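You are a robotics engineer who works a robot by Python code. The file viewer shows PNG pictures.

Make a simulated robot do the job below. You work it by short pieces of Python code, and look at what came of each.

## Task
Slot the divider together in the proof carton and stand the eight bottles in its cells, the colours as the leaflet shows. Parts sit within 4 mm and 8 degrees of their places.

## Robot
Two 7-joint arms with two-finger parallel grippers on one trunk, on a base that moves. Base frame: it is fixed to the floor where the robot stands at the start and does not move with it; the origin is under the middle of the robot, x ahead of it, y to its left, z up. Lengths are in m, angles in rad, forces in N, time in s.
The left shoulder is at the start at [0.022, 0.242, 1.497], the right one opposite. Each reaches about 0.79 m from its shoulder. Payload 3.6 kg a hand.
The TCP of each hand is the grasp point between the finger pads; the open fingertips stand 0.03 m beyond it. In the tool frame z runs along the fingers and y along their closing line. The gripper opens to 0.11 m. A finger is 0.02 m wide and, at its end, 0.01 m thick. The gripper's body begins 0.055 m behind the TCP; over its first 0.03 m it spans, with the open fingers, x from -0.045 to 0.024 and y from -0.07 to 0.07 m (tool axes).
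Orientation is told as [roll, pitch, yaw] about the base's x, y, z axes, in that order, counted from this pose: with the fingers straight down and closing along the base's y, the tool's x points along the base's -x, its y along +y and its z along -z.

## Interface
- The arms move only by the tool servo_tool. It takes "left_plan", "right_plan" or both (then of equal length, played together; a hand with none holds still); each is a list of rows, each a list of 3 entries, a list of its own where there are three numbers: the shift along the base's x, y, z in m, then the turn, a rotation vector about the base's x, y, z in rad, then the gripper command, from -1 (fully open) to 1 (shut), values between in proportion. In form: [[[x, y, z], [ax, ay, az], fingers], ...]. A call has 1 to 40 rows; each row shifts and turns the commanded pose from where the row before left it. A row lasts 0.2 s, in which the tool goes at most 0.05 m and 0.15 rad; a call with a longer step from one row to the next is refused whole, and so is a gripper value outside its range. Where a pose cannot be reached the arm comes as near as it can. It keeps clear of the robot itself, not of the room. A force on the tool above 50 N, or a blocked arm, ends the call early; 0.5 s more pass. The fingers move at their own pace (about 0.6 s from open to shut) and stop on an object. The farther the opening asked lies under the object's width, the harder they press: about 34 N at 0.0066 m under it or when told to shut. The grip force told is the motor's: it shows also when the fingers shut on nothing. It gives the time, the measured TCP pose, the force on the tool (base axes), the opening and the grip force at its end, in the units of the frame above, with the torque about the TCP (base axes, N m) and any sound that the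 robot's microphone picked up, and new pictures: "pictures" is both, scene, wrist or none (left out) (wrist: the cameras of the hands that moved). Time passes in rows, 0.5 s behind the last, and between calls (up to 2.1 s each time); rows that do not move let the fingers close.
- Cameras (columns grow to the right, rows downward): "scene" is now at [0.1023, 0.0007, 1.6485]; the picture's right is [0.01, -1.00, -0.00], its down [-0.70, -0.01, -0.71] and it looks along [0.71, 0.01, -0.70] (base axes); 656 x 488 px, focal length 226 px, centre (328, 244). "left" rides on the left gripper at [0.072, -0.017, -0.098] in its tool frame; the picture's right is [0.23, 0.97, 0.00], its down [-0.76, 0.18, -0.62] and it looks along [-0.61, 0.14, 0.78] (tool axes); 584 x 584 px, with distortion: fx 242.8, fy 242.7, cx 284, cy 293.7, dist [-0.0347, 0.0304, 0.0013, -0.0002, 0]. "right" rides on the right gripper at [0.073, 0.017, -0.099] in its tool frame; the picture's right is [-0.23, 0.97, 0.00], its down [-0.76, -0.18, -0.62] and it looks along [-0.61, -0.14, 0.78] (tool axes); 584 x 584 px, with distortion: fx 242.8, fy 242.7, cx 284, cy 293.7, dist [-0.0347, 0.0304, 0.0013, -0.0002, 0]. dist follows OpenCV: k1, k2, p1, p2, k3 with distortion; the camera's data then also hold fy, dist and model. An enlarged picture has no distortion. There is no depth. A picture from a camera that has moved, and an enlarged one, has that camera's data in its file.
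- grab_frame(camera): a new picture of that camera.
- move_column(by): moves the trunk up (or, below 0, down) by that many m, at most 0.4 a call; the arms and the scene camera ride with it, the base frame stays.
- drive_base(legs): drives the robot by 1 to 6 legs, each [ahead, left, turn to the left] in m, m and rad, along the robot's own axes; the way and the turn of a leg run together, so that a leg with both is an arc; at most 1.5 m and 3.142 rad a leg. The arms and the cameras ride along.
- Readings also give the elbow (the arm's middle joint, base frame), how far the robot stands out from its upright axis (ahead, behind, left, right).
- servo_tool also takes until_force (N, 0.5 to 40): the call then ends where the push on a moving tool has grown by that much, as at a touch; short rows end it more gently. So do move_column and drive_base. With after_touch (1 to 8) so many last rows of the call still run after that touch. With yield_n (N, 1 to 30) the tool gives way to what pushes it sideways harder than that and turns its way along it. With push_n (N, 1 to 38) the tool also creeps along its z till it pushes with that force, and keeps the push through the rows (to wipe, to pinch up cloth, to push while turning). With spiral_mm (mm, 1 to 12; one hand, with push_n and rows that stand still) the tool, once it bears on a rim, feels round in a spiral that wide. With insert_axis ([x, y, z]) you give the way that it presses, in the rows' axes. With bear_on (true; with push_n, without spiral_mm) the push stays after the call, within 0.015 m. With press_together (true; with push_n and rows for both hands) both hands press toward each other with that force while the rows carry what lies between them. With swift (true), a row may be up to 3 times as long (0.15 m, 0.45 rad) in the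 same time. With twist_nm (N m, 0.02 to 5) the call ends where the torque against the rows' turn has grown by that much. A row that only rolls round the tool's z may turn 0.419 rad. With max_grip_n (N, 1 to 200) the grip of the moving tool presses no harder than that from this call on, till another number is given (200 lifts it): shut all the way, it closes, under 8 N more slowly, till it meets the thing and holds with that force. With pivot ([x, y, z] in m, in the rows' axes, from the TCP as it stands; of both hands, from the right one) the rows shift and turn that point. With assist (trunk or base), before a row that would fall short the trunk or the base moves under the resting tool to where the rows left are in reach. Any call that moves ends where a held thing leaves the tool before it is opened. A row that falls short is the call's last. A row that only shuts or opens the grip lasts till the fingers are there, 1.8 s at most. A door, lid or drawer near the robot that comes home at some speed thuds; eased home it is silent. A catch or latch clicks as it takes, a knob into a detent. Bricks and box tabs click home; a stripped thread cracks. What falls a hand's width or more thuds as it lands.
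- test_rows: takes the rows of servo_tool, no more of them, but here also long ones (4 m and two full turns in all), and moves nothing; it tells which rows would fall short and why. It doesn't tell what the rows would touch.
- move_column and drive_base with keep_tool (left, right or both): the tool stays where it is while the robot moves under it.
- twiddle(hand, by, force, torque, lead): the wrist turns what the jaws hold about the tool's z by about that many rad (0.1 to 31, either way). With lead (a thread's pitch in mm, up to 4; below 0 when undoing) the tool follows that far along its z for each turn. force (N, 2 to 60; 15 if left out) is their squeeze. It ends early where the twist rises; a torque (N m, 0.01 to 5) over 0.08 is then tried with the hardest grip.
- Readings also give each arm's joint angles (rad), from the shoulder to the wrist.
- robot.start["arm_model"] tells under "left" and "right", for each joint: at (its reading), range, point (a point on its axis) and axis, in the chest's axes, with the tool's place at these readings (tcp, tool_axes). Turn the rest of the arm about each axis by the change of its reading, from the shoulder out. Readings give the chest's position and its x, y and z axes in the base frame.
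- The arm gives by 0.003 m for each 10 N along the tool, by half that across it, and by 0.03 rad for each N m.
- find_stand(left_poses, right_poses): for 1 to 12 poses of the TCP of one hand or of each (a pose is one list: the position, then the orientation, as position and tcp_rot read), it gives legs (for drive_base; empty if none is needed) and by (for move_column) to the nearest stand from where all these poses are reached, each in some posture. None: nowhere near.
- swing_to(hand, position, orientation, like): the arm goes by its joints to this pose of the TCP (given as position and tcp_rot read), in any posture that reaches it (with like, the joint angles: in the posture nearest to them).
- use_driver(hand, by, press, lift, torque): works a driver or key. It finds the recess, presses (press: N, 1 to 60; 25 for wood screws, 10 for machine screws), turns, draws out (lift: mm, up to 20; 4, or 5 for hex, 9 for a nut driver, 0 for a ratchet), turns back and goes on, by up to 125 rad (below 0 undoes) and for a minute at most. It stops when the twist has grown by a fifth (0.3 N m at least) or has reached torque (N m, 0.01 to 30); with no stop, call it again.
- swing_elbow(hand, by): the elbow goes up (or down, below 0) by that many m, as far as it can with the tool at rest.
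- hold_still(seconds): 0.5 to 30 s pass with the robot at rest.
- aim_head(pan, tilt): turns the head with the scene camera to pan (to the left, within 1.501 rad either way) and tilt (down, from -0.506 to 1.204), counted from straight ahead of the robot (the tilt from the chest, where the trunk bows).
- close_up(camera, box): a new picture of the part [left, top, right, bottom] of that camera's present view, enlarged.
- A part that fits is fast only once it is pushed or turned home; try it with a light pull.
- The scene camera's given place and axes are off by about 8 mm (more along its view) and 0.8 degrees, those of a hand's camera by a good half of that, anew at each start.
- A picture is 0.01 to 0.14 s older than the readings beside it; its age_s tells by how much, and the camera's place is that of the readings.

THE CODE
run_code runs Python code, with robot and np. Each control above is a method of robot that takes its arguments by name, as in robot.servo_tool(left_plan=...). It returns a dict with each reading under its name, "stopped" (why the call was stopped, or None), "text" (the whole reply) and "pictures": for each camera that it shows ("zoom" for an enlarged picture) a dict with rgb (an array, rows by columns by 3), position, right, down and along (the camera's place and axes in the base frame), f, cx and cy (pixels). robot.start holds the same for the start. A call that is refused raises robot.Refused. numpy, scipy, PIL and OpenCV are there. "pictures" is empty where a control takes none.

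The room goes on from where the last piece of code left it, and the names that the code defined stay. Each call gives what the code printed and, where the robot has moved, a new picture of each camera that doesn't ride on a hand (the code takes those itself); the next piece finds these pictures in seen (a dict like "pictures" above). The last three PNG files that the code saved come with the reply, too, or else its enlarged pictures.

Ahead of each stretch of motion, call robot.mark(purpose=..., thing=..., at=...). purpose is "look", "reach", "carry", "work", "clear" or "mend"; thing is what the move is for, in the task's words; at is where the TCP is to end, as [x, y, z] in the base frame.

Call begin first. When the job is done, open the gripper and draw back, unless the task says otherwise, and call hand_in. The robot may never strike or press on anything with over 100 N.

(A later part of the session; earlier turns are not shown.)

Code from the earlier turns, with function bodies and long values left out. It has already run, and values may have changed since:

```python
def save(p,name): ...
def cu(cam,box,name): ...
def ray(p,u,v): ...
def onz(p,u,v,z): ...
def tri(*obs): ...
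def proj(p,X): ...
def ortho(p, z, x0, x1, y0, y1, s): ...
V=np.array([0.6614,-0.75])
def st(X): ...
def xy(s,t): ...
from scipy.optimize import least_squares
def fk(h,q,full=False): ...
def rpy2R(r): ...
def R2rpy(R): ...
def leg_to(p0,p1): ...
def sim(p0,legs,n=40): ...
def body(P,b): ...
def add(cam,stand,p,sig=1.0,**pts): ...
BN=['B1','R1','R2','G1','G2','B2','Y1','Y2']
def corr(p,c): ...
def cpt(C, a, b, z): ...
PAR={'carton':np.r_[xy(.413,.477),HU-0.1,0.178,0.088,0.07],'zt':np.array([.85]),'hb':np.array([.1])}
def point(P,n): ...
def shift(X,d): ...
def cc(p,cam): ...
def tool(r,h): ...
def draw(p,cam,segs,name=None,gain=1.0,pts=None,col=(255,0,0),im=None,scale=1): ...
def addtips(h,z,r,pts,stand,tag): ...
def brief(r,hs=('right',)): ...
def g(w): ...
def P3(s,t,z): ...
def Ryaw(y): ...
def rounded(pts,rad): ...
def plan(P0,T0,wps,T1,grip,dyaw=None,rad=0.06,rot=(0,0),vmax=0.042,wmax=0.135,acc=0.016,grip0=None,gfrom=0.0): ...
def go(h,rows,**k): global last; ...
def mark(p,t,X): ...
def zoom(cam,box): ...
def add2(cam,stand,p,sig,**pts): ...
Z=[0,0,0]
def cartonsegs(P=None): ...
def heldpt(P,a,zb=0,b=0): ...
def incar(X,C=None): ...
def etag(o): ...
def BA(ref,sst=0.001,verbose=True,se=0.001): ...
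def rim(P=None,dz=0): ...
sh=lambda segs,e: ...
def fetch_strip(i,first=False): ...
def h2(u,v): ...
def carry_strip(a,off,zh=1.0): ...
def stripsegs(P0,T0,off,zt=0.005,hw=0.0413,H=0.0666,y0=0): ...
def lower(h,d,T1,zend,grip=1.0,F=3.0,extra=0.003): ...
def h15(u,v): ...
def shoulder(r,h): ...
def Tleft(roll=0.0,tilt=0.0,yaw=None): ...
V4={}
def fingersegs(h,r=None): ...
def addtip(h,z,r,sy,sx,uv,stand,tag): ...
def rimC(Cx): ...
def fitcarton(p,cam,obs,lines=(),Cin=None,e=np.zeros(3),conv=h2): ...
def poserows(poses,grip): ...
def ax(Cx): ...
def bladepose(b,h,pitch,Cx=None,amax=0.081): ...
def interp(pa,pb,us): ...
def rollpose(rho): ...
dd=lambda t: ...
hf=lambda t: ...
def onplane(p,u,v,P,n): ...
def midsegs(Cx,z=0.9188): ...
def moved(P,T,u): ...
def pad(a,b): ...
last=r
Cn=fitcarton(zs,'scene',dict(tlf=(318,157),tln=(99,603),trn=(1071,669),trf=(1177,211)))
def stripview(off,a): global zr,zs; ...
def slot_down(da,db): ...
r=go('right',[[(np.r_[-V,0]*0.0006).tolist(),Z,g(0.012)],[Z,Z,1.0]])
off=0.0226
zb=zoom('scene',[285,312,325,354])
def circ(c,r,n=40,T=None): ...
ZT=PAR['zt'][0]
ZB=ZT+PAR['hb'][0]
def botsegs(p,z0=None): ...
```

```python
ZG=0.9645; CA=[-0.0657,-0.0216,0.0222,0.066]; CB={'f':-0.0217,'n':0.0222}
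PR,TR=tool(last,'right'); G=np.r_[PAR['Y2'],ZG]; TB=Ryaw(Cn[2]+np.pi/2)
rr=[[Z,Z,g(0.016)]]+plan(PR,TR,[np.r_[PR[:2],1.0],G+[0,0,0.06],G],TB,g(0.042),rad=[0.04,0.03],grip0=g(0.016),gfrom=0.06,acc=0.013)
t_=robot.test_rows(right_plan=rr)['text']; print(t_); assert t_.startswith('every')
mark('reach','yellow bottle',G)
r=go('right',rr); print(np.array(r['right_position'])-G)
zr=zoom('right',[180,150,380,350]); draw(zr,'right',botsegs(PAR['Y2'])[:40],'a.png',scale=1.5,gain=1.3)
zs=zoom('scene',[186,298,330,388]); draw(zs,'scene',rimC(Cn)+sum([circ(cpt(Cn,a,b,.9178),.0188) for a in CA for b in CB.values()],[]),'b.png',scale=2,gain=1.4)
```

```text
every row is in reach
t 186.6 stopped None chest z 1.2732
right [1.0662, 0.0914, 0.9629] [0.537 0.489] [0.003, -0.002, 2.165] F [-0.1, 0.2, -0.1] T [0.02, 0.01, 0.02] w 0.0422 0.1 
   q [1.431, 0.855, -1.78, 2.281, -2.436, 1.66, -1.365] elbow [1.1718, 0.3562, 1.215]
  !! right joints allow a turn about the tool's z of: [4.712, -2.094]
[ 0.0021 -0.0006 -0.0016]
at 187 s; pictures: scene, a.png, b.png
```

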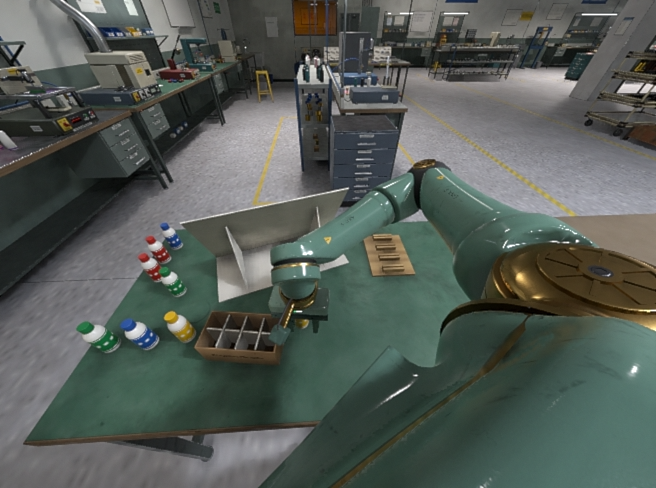

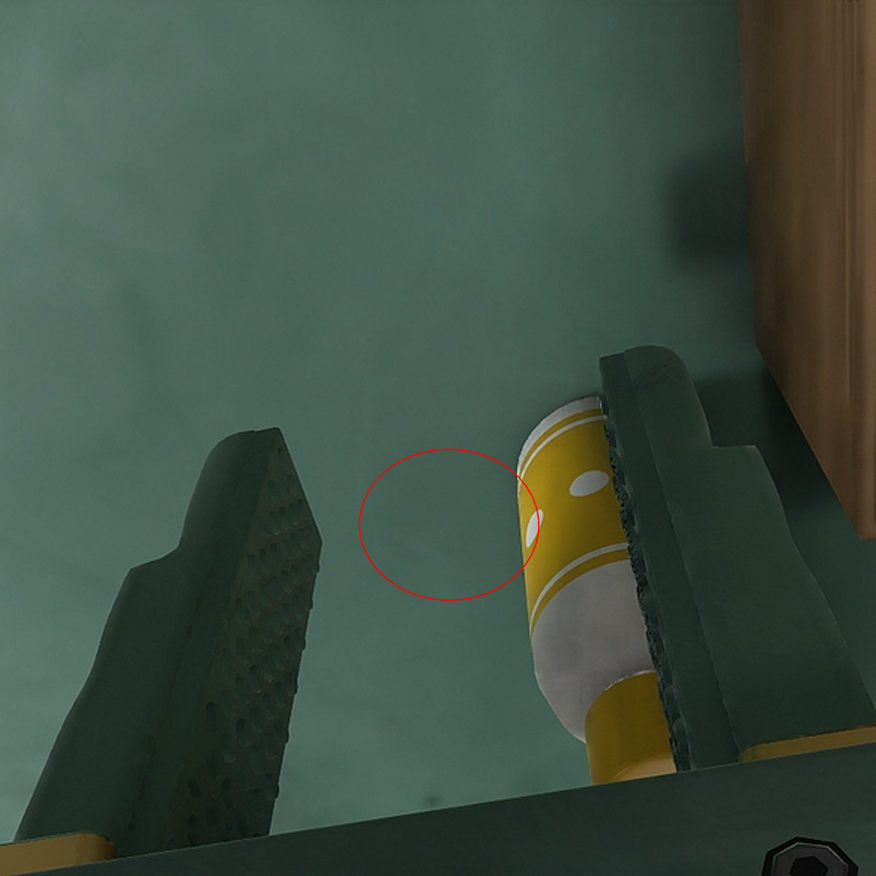

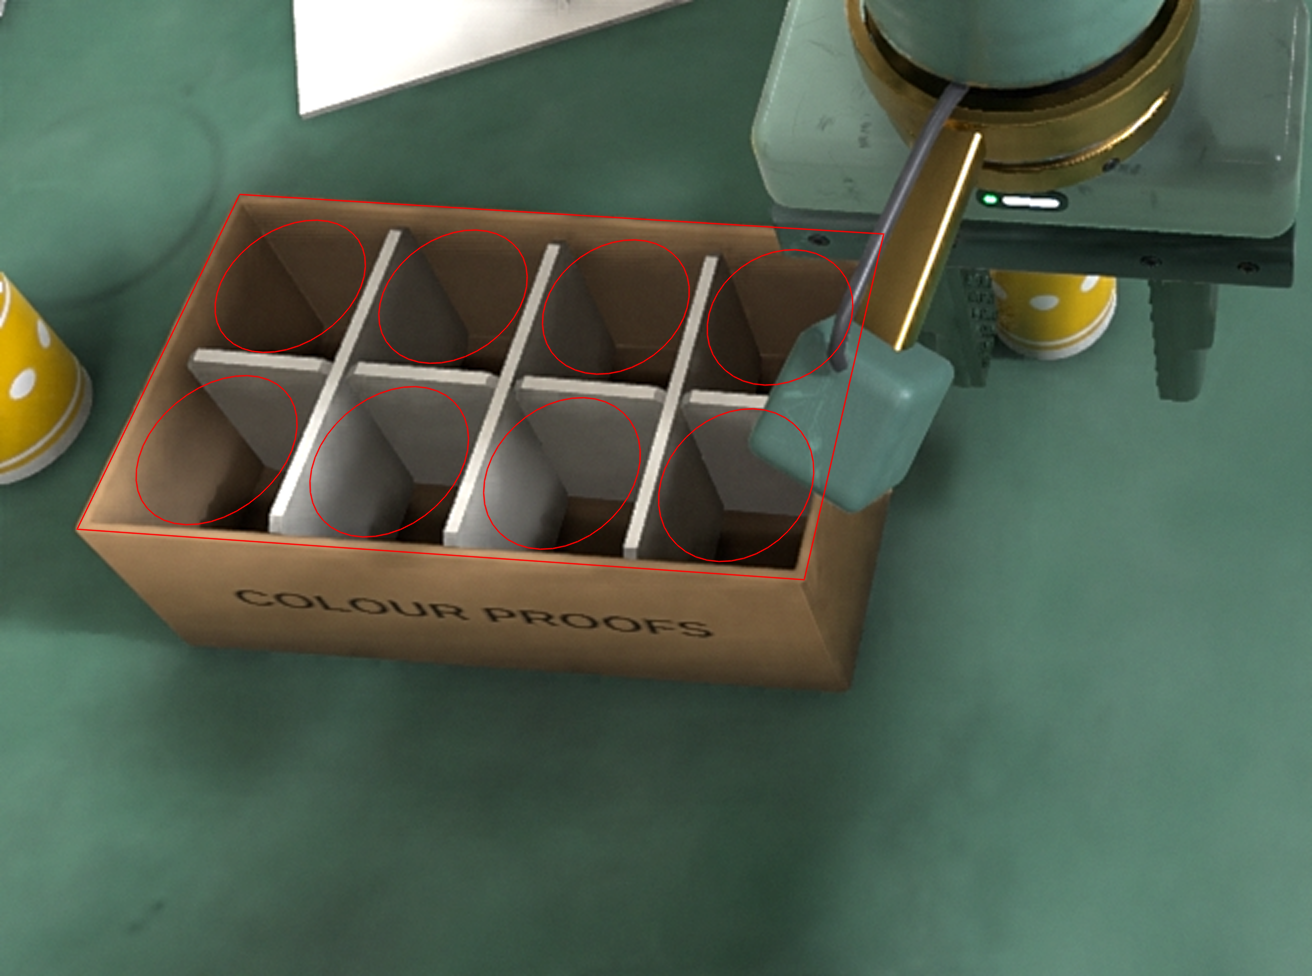

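```python
print(np.cumsum([x[0] for x in rr],0)[-7:]+PR-G)
zs=zoom('scene',[275,290,345,345]); draw(zs,'scene',botsegs(PAR['Y2'])[80:120],'b.png',scale=2,gain=1.4)
zr=zoom('right',[230,190,390,350]); draw(zr,'right',botsegs(PAR['Y2'])[80:120],'a.png',scale=2,gain=1.5)
```

```text
[[-0.1078 -0.0617  0.0441]
 [-0.0739 -0.0423  0.0491]
 [-0.0399 -0.0229  0.0541]
 [-0.0073 -0.0042  0.0523]
 [ 0.      0.      0.025 ]
 [ 0.      0.      0.0068]
 [ 0.      0.      0.    ]]
at 187 s; pictures: b.png, a.png
```

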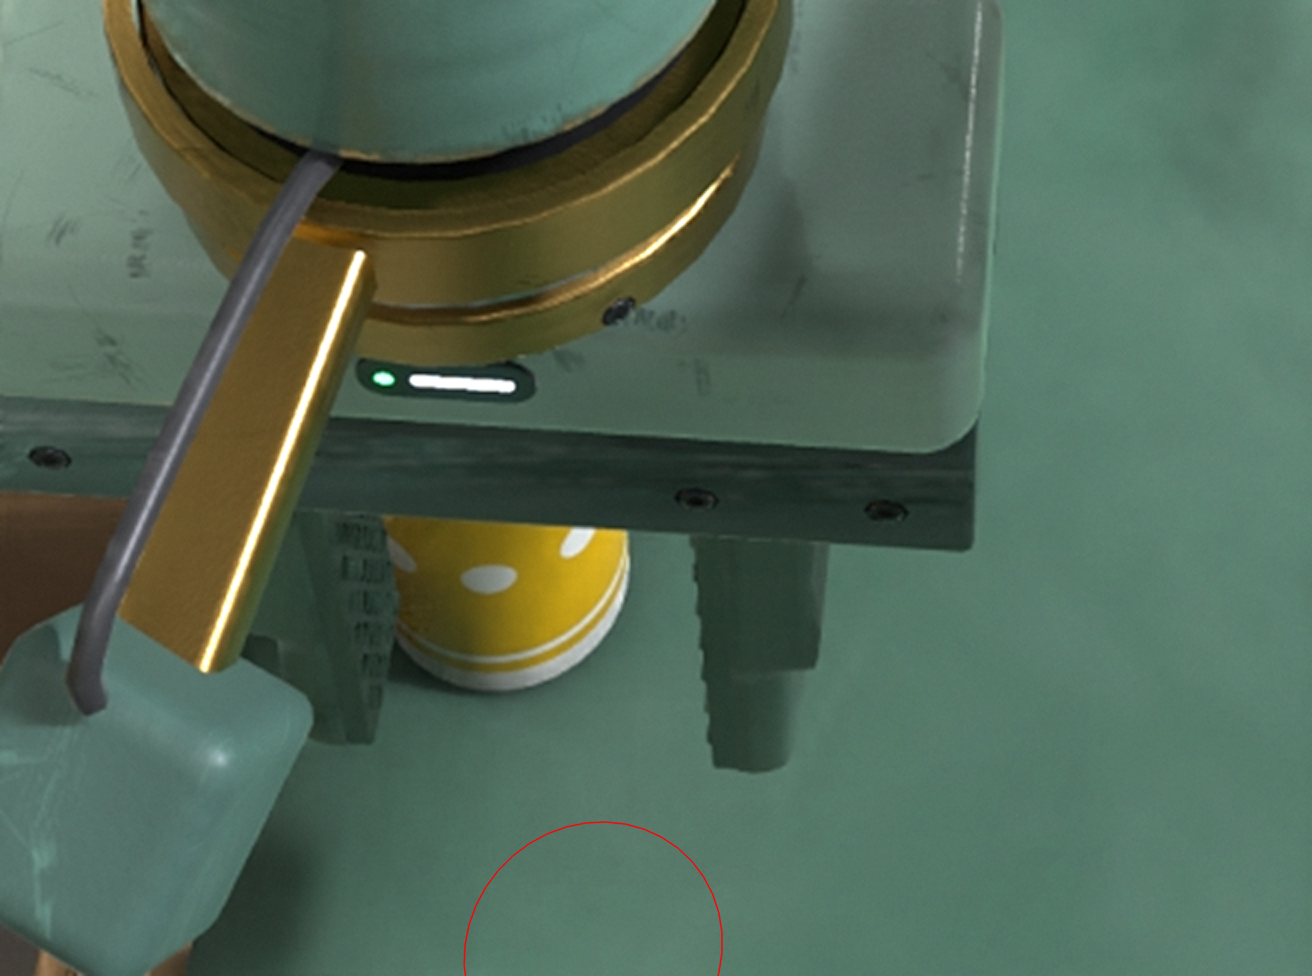

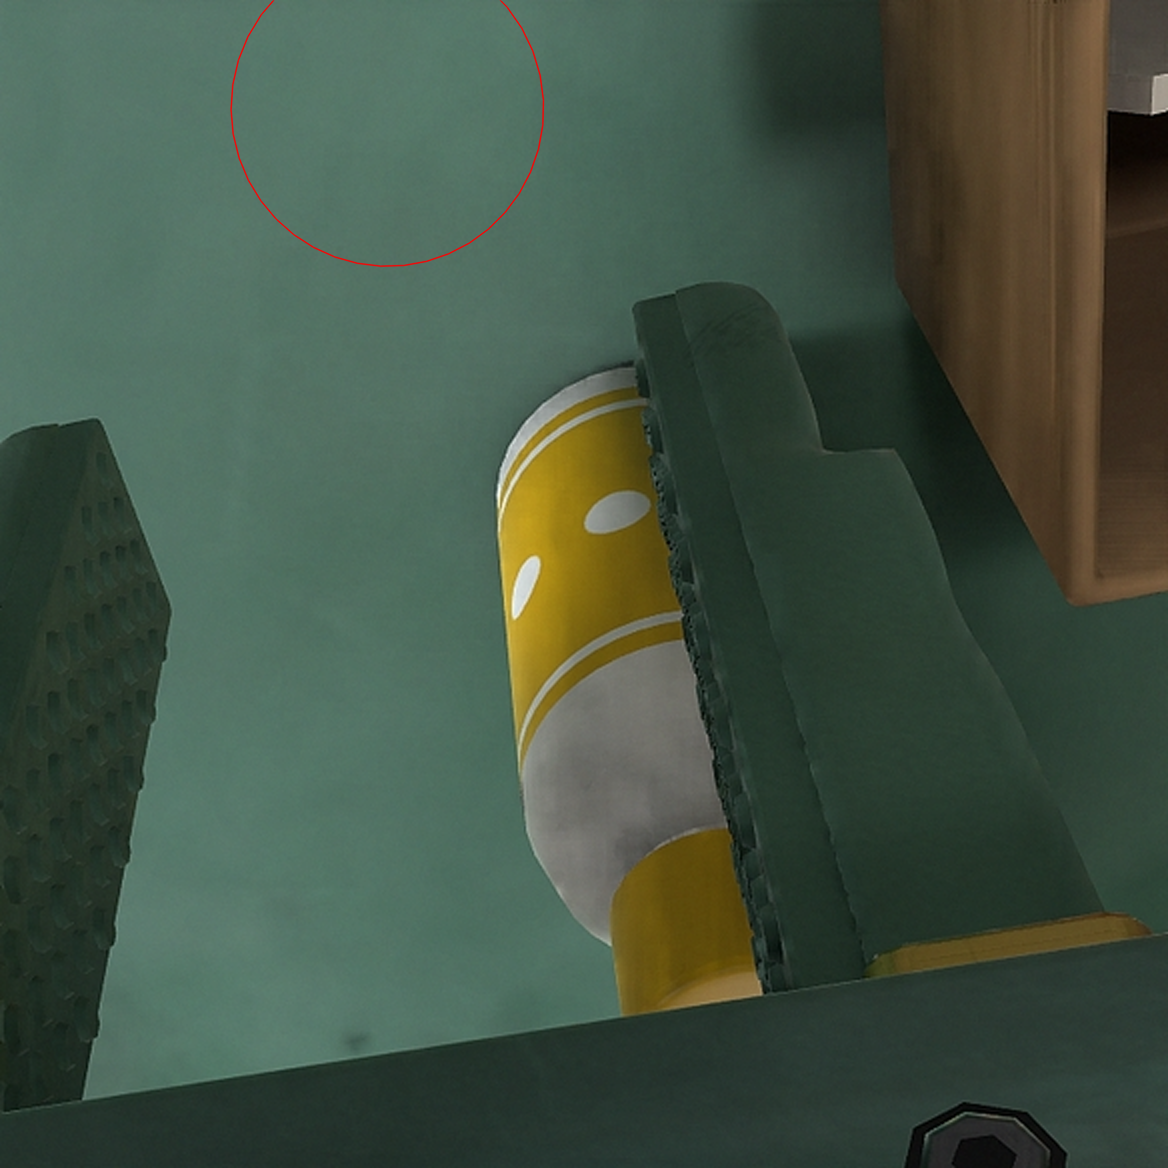

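```python
def fitcirc(p,cam,uvs,z,r,x0,conv=h2):
    q=cc(p,cam); X=np.array([onz(q,*conv(*uv),z)[:2] for uv in uvs])
    s=least_squares(lambda c:np.linalg.norm(X-c,axis=1)-r,x0,x_scale=.01); return s.x,np.abs(s.fun).max()
x0=(cpt(Cn,0.125,-0.06,0))[:2]
a1=fitcirc(zs,'scene',[(410,652),(450,682),(500,691),(560,677),(610,630),(629,570)],ZT,.0185,x0)
a2=fitcirc(zr,'right',[(560,388),(620,366),(510,447),(497,500)],ZT,.0185,x0)
a3=fitcirc(zr,'right',[(640,862),(700,829),(615,900),(668,841)],ZB-.018,.0114,x0)
for a in (a1,a2,a3): print(incar(np.r_[a[0],0],Cn),st(a[0]),a[1])
print(incar(last['right_position'],Cn))
draw(zr,'right',botsegs(a1[0]),'a.png',scale=1.5,gain=1.5)
```

```text
[ 0.1264 -0.066   0.    ] [0.5226 0.4293] 0.00011439295456026899
[ 0.1258 -0.067   0.    ] [0.5221 0.4282] 0.00022765953707938255
[ 0.1252 -0.0666  0.    ] [0.5215 0.4285] 6.889613141053234e-05
[ 0.1484 -0.0086  0.9629]
at 187 s; pictures: a.png
```

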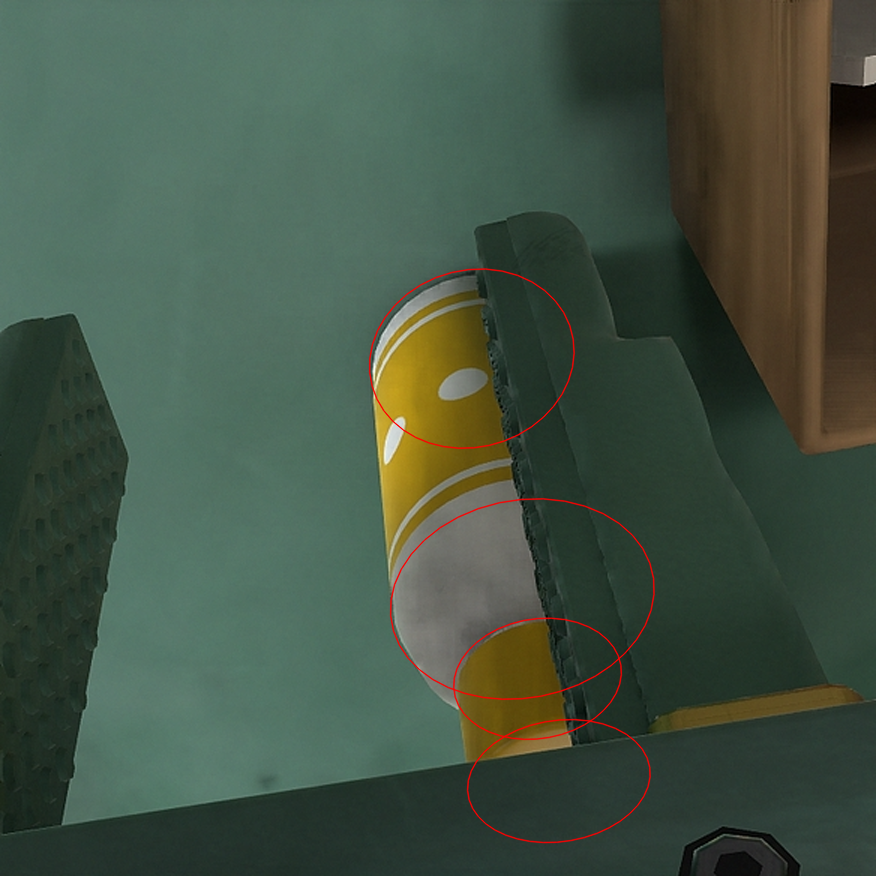

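```python
PR,TR=tool(last,'right'); G=cpt(Cn,0.1260,-0.0664,ZG); PAR['Y2']=G[:2].copy()
rr=plan(PR,TR,[cpt(Cn,0.126,-0.022,ZG+0.001),G],TB,g(0.042),rad=0.012,vmax=0.018,acc=0.007)
mark('mend','yellow bottle',G)
r=go('right',rr); print(np.array(r['right_position'])-G)
zr=zoom('right',[200,170,360,330]); draw(zr,'right',circ(np.r_[G[:2],ZB],.0114)+fingersegs('right'),'a.png',scale=1.5,gain=1.3)
```

```text
t 188.4 stopped None chest z 1.2732
right [1.0151, 0.1289, 0.9672] [0.5235 0.4271] [0.001, -0.002, 2.163] F [-0.1, 0.6, 0.1] T [-0.01, -0.02, -0.03] w 0.0422 0.1 
   q [1.47, 0.88, -1.756, 2.091, -2.321, 1.611, -1.567] elbow [1.1748, 0.3593, 1.228]
  !! right joints allow a turn about the tool's z of: [5.061, -1.571]
[-0.0003  0.0021  0.0027]
at 188 s; pictures: scene, a.png
```

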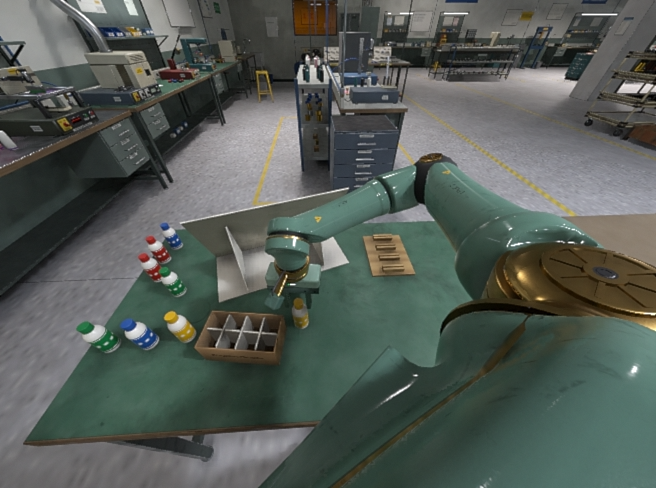

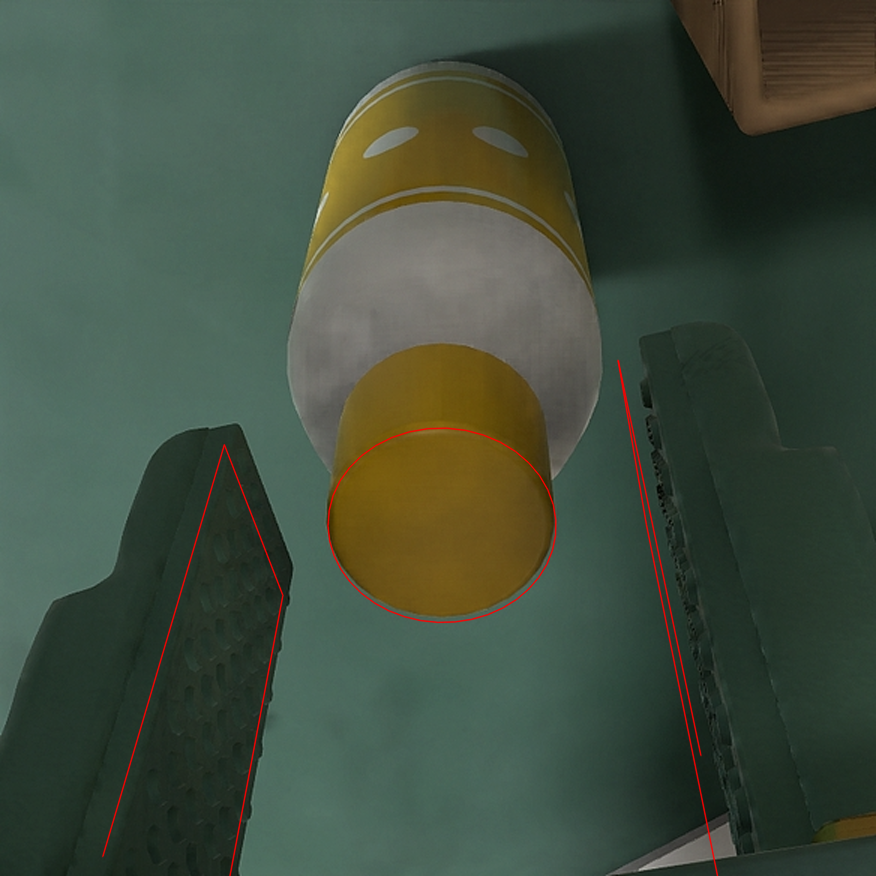

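```python
import inspect
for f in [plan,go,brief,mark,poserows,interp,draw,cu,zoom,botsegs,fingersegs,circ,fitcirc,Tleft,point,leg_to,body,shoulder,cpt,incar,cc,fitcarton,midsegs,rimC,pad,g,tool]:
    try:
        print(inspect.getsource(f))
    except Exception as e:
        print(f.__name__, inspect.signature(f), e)
print(last['text'])
print(Cn, PAR, G)
```

```text
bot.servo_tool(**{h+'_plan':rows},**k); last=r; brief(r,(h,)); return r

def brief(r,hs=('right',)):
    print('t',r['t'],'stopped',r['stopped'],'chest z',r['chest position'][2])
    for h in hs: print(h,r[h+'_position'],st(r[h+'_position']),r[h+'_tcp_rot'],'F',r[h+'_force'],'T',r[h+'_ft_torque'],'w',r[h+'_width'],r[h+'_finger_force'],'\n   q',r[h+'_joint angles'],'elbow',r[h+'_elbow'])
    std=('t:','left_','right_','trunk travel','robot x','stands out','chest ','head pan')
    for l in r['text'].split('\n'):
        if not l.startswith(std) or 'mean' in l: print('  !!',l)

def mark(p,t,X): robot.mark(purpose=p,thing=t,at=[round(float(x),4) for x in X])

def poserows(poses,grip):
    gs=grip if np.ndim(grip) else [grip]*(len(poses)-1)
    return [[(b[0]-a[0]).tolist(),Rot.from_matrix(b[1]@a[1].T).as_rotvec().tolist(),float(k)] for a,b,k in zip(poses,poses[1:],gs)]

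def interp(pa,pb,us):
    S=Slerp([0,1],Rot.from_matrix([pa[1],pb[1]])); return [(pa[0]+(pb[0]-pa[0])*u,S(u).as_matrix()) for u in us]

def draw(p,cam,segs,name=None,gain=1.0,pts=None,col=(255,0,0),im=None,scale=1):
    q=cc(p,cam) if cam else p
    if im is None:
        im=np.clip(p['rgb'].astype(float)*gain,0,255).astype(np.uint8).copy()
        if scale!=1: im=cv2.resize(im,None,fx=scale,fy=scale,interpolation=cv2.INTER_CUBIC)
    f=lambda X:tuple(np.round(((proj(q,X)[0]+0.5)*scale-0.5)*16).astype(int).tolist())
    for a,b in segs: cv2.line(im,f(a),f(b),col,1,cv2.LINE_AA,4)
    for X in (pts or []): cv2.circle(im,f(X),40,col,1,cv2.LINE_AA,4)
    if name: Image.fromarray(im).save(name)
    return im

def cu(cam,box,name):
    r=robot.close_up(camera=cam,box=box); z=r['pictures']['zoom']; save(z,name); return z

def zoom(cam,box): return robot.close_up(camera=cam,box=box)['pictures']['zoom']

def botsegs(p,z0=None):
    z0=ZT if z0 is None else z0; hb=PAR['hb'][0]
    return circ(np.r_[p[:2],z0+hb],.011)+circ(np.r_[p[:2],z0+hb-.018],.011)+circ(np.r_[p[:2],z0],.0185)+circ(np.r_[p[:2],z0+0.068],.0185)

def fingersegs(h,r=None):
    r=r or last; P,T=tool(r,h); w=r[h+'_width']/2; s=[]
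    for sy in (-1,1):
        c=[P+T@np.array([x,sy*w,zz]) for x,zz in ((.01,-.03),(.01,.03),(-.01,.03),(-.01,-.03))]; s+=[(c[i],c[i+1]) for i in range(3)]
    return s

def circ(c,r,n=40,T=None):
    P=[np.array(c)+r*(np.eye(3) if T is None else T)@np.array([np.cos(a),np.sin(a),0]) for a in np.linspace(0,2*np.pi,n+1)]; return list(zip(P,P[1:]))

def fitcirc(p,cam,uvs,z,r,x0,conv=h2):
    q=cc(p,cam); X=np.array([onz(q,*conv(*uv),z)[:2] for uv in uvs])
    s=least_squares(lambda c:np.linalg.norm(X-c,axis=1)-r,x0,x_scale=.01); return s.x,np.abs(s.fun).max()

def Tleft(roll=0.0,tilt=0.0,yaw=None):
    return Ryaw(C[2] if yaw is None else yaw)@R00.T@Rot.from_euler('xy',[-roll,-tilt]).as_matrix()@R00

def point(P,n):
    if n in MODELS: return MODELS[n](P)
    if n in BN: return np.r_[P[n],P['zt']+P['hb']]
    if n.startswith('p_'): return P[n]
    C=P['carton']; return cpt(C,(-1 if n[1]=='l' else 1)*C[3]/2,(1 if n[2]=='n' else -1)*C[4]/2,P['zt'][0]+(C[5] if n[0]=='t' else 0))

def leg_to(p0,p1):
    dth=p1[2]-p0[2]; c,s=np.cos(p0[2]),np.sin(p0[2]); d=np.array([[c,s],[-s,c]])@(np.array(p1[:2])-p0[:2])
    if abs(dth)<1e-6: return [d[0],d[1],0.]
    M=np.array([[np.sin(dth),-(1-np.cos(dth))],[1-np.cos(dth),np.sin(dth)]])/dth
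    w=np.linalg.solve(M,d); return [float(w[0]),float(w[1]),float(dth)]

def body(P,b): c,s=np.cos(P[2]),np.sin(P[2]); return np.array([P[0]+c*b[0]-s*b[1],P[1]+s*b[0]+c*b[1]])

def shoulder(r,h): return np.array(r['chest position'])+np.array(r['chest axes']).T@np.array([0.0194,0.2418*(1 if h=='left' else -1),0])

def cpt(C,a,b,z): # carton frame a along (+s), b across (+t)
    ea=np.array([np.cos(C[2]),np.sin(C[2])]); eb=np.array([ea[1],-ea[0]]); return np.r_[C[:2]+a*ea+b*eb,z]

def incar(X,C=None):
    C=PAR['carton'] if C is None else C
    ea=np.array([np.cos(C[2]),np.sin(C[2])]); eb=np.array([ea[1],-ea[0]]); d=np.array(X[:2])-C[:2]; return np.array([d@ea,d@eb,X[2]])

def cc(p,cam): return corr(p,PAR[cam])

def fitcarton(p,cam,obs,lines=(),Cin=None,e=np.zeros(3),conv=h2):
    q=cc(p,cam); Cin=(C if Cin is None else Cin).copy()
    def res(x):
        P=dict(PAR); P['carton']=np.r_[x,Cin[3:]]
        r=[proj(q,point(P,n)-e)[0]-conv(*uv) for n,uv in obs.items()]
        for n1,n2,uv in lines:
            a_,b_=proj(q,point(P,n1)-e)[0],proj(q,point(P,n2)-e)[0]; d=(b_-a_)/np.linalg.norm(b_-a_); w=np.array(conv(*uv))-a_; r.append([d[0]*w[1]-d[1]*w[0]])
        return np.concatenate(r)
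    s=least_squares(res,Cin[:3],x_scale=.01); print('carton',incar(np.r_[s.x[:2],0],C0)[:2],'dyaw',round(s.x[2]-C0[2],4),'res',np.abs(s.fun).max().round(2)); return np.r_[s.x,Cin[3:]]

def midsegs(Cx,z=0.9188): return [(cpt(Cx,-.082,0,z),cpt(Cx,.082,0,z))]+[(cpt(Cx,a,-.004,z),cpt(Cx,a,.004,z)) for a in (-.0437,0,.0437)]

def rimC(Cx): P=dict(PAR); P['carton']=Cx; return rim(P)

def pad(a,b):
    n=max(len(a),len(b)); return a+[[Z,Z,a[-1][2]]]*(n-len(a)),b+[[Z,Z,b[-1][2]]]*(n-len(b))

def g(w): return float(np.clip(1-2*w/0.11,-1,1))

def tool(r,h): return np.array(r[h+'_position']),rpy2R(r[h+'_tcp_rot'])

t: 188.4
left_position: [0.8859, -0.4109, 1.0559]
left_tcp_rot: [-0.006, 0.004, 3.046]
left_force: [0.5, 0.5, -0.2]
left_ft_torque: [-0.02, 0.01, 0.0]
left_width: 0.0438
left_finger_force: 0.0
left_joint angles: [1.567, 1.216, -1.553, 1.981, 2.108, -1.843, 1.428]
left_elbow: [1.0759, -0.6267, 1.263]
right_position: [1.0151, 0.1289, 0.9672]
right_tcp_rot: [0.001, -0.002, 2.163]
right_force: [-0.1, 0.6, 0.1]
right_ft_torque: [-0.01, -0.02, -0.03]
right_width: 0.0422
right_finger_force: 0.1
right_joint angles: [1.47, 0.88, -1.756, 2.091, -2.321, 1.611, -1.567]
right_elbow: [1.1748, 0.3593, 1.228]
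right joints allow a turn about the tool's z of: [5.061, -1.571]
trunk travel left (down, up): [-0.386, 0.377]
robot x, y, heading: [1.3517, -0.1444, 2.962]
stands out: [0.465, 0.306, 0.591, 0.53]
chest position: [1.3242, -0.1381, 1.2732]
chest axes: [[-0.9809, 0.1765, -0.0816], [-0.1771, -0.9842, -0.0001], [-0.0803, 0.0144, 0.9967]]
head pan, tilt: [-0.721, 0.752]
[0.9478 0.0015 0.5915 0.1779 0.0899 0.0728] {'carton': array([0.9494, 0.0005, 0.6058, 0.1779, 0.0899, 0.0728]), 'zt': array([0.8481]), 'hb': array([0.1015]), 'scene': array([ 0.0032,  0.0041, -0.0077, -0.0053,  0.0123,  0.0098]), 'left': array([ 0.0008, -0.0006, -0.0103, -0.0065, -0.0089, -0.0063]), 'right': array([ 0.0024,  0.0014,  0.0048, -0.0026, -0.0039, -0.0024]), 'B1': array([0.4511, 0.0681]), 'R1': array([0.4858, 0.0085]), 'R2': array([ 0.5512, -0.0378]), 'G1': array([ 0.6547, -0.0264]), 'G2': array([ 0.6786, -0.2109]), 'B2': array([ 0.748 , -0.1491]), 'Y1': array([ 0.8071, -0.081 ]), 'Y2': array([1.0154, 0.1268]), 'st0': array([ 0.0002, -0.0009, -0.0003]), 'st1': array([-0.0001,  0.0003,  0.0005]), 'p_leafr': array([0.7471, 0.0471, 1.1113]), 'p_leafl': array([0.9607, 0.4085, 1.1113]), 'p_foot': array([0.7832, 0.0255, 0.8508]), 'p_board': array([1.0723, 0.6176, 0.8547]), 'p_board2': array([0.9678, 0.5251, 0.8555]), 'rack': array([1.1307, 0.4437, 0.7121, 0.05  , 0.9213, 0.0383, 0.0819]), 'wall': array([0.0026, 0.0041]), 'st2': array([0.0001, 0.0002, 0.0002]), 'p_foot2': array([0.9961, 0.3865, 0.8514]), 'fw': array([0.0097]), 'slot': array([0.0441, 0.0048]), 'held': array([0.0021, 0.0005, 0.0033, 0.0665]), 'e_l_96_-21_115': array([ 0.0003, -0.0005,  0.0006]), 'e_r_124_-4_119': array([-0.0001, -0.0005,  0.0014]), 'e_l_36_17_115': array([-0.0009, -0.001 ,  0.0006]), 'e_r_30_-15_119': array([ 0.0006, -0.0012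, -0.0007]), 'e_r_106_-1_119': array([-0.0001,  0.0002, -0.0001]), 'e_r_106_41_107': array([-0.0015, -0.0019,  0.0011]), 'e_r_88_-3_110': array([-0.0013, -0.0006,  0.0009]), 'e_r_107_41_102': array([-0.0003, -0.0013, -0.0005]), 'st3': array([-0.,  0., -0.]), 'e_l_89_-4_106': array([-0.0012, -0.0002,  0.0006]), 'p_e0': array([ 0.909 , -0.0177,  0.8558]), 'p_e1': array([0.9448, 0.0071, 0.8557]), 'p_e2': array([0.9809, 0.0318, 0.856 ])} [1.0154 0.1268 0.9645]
at 188 s; pictures: none, as the robot has not moved
```

```python
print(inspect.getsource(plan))
ps=robot.grab_frame(camera='scene')['pictures']['scene']; pr=robot.grab_frame(camera='right')['pictures']['right']; pl=robot.grab_frame(camera='left')['pictures']['left']
segs=rimC(Cn)+midsegs(Cn)
for n in BN: segs+=botsegs(PAR[n])
draw(ps,'scene',segs,'a.png',scale=2)
draw(pr,'right',segs+fingersegs('right'),'b.png',scale=2)
draw(pl,'left',segs,'c.png',scale=2)
```

```text
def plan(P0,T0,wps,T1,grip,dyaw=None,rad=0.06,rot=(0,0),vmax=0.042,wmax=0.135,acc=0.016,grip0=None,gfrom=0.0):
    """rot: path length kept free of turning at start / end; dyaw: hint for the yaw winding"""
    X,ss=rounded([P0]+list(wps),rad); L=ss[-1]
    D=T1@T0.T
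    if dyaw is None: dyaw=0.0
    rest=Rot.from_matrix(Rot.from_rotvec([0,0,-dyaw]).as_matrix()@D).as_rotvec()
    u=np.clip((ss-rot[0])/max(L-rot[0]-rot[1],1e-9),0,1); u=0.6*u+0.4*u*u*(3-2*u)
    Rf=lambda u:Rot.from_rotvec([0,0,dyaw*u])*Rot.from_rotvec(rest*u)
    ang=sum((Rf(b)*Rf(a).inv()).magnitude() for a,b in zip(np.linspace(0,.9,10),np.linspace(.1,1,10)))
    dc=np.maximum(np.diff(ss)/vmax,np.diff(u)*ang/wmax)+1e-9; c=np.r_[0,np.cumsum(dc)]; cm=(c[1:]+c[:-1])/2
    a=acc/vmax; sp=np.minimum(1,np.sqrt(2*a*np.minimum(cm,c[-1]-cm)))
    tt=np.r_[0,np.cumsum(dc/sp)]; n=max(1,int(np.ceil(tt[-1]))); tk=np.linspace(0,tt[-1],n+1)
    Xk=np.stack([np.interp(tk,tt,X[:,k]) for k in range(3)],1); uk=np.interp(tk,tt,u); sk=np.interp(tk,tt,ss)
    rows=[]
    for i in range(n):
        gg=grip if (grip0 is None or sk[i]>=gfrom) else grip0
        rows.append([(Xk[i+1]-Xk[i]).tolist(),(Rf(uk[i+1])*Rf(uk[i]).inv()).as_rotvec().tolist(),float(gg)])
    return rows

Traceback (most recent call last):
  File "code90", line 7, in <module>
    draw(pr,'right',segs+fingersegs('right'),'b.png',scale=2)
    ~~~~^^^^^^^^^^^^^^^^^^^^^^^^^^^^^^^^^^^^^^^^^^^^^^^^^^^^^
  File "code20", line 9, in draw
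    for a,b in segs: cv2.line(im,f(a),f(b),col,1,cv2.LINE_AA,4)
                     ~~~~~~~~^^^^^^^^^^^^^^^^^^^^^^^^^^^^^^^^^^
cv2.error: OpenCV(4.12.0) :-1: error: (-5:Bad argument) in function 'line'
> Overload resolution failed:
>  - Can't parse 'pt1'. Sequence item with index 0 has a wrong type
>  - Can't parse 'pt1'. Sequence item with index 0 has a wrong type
at 188 s; pictures: a.png
```

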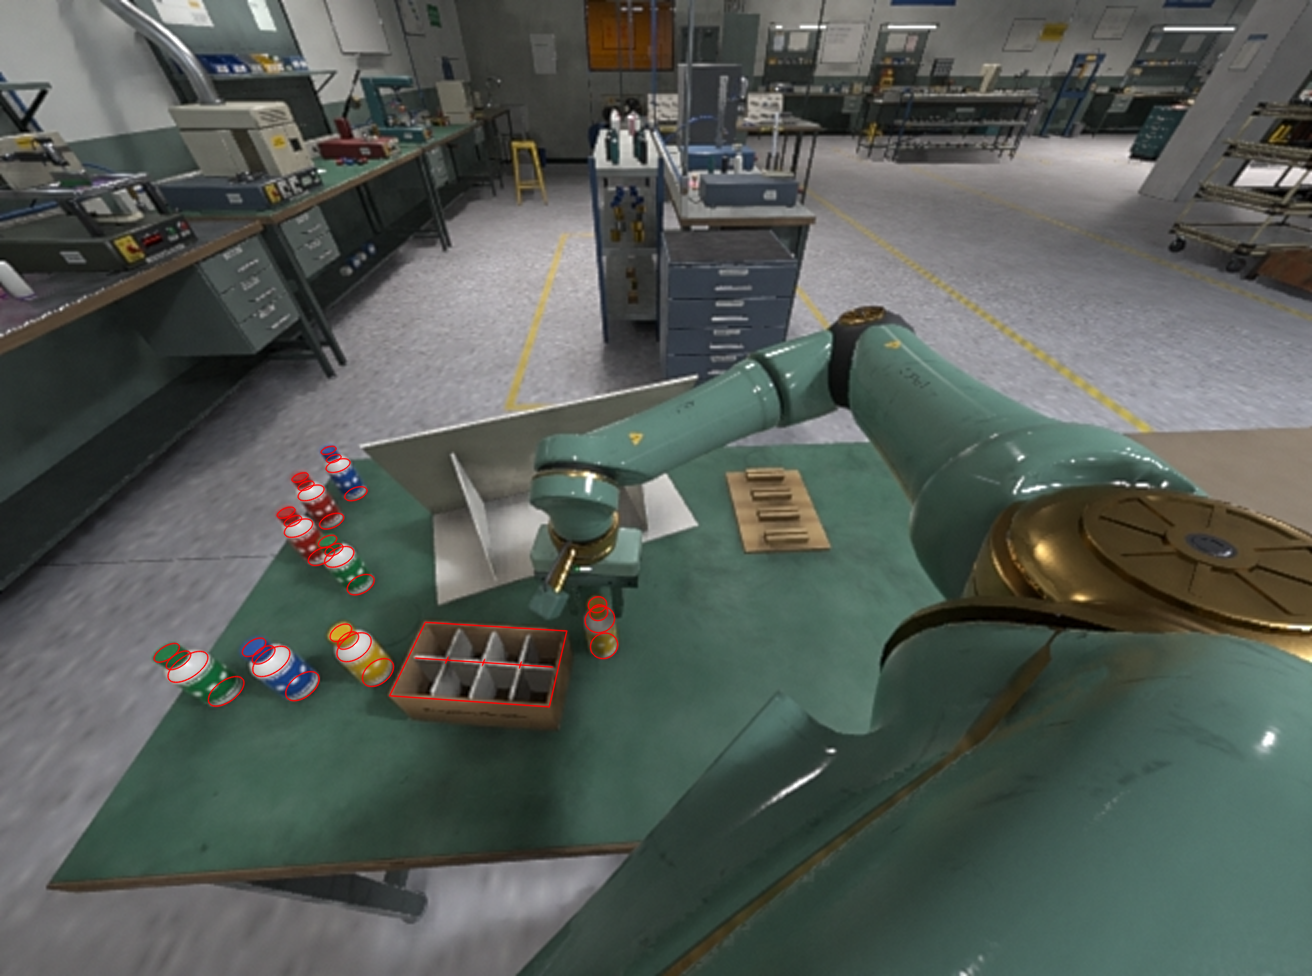

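```python
_draw0=draw
def draw(p,cam,segs,name=None,**k):
    q=cc(p,cam) if cam else p; o=np.array(q['position']); al=np.array(q['along'])
    ok=lambda X:(np.array(X)-o)@al>0.45*np.linalg.norm(np.array(X)-o)
    return _draw0(p,cam,[s for s in segs if ok(s[0]) and ok(s[1])],name,**k)
draw(pr,'right',segs+fingersegs('right'),'b.png',scale=2,gain=1.3)
draw(pl,'left',segs,'c.png',scale=2)
```

```text
at 188 s; pictures: b.png, c.png
```

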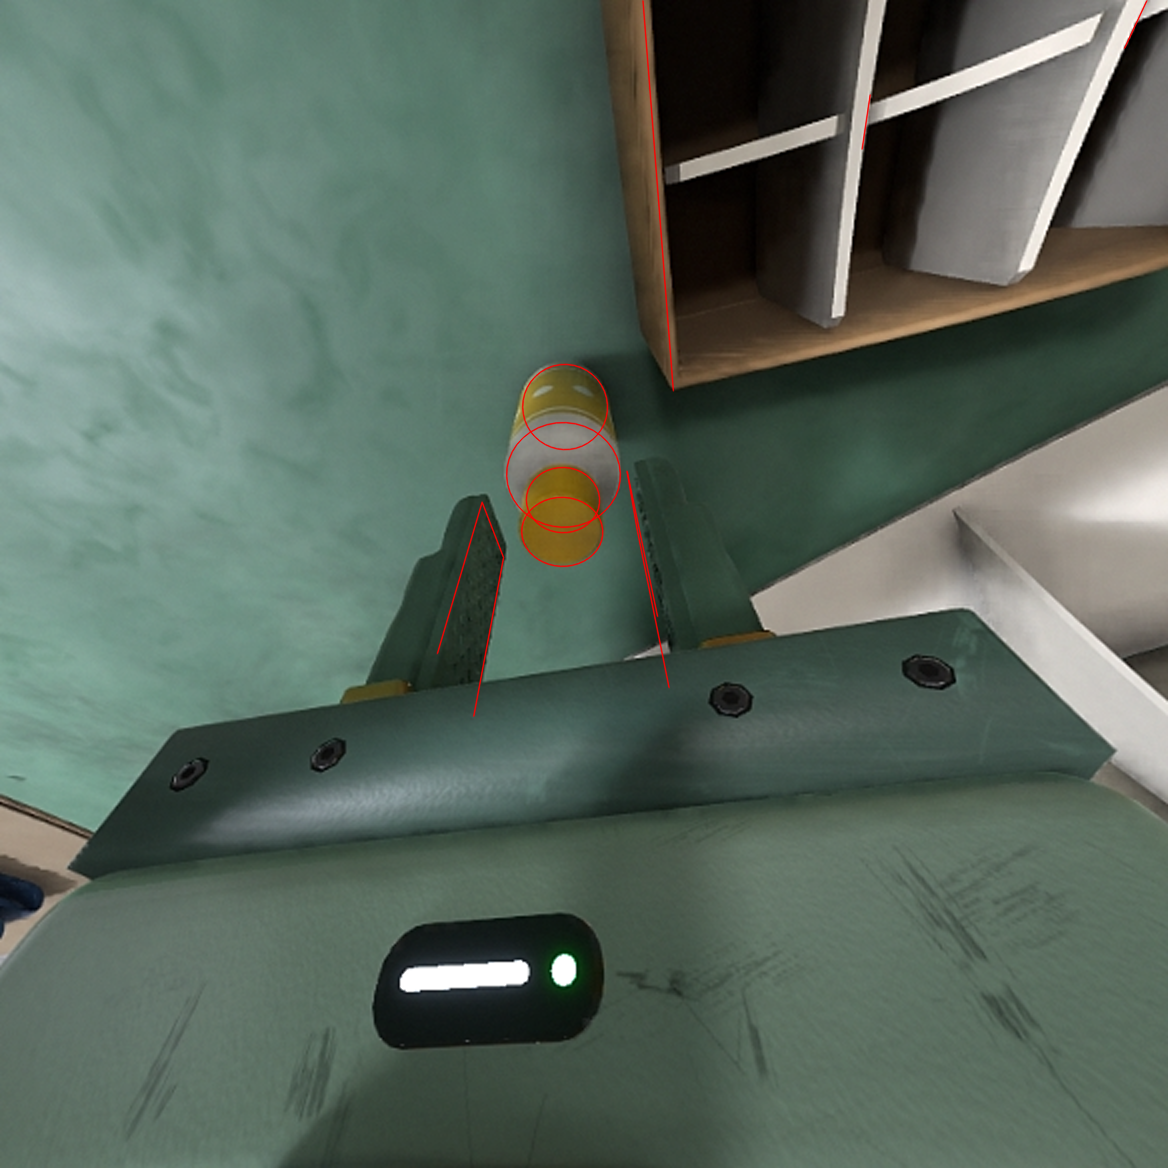

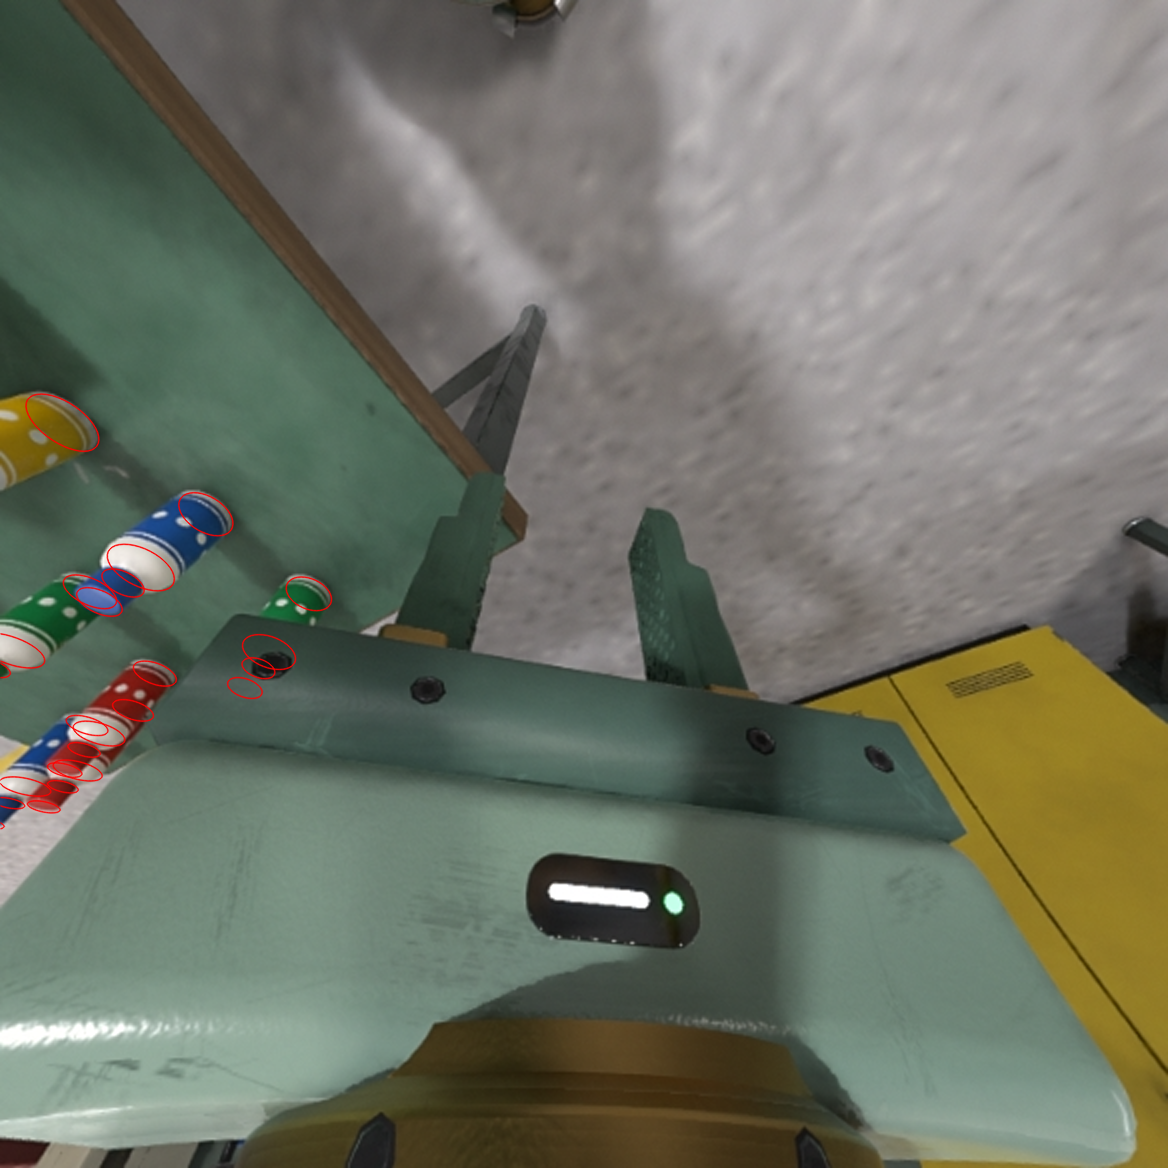

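```python
mark('reach','yellow bottle',G)
r=go('right',[[[0.0003,-0.0017,-0.0025],Z,g(0.042)],[Z,Z,1.0]],max_grip_n=22)
pr=robot.grab_frame(camera='right')['pictures']['right']
draw(pr,'right',botsegs(G)+fingersegs('right'),'b.png',scale=2,gain=1.3)
```

```text
t 189.9 stopped None chest z 1.2732
right [1.0158, 0.1267, 0.9633] [0.5225 0.4292] [0.001, 0.0, 2.163] F [-0.5, -0.2, -0.2] T [-0.01, 0.01, 0.03] w 0.0216 19.6 
   q [1.464, 0.873, -1.758, 2.087, -2.325, 1.607, -1.564] elbow [1.1714, 0.3606, 1.2249]
  !! right joints allow a turn about the tool's z of: [5.061, -1.571]
at 190 s; pictures: scene, b.png
```

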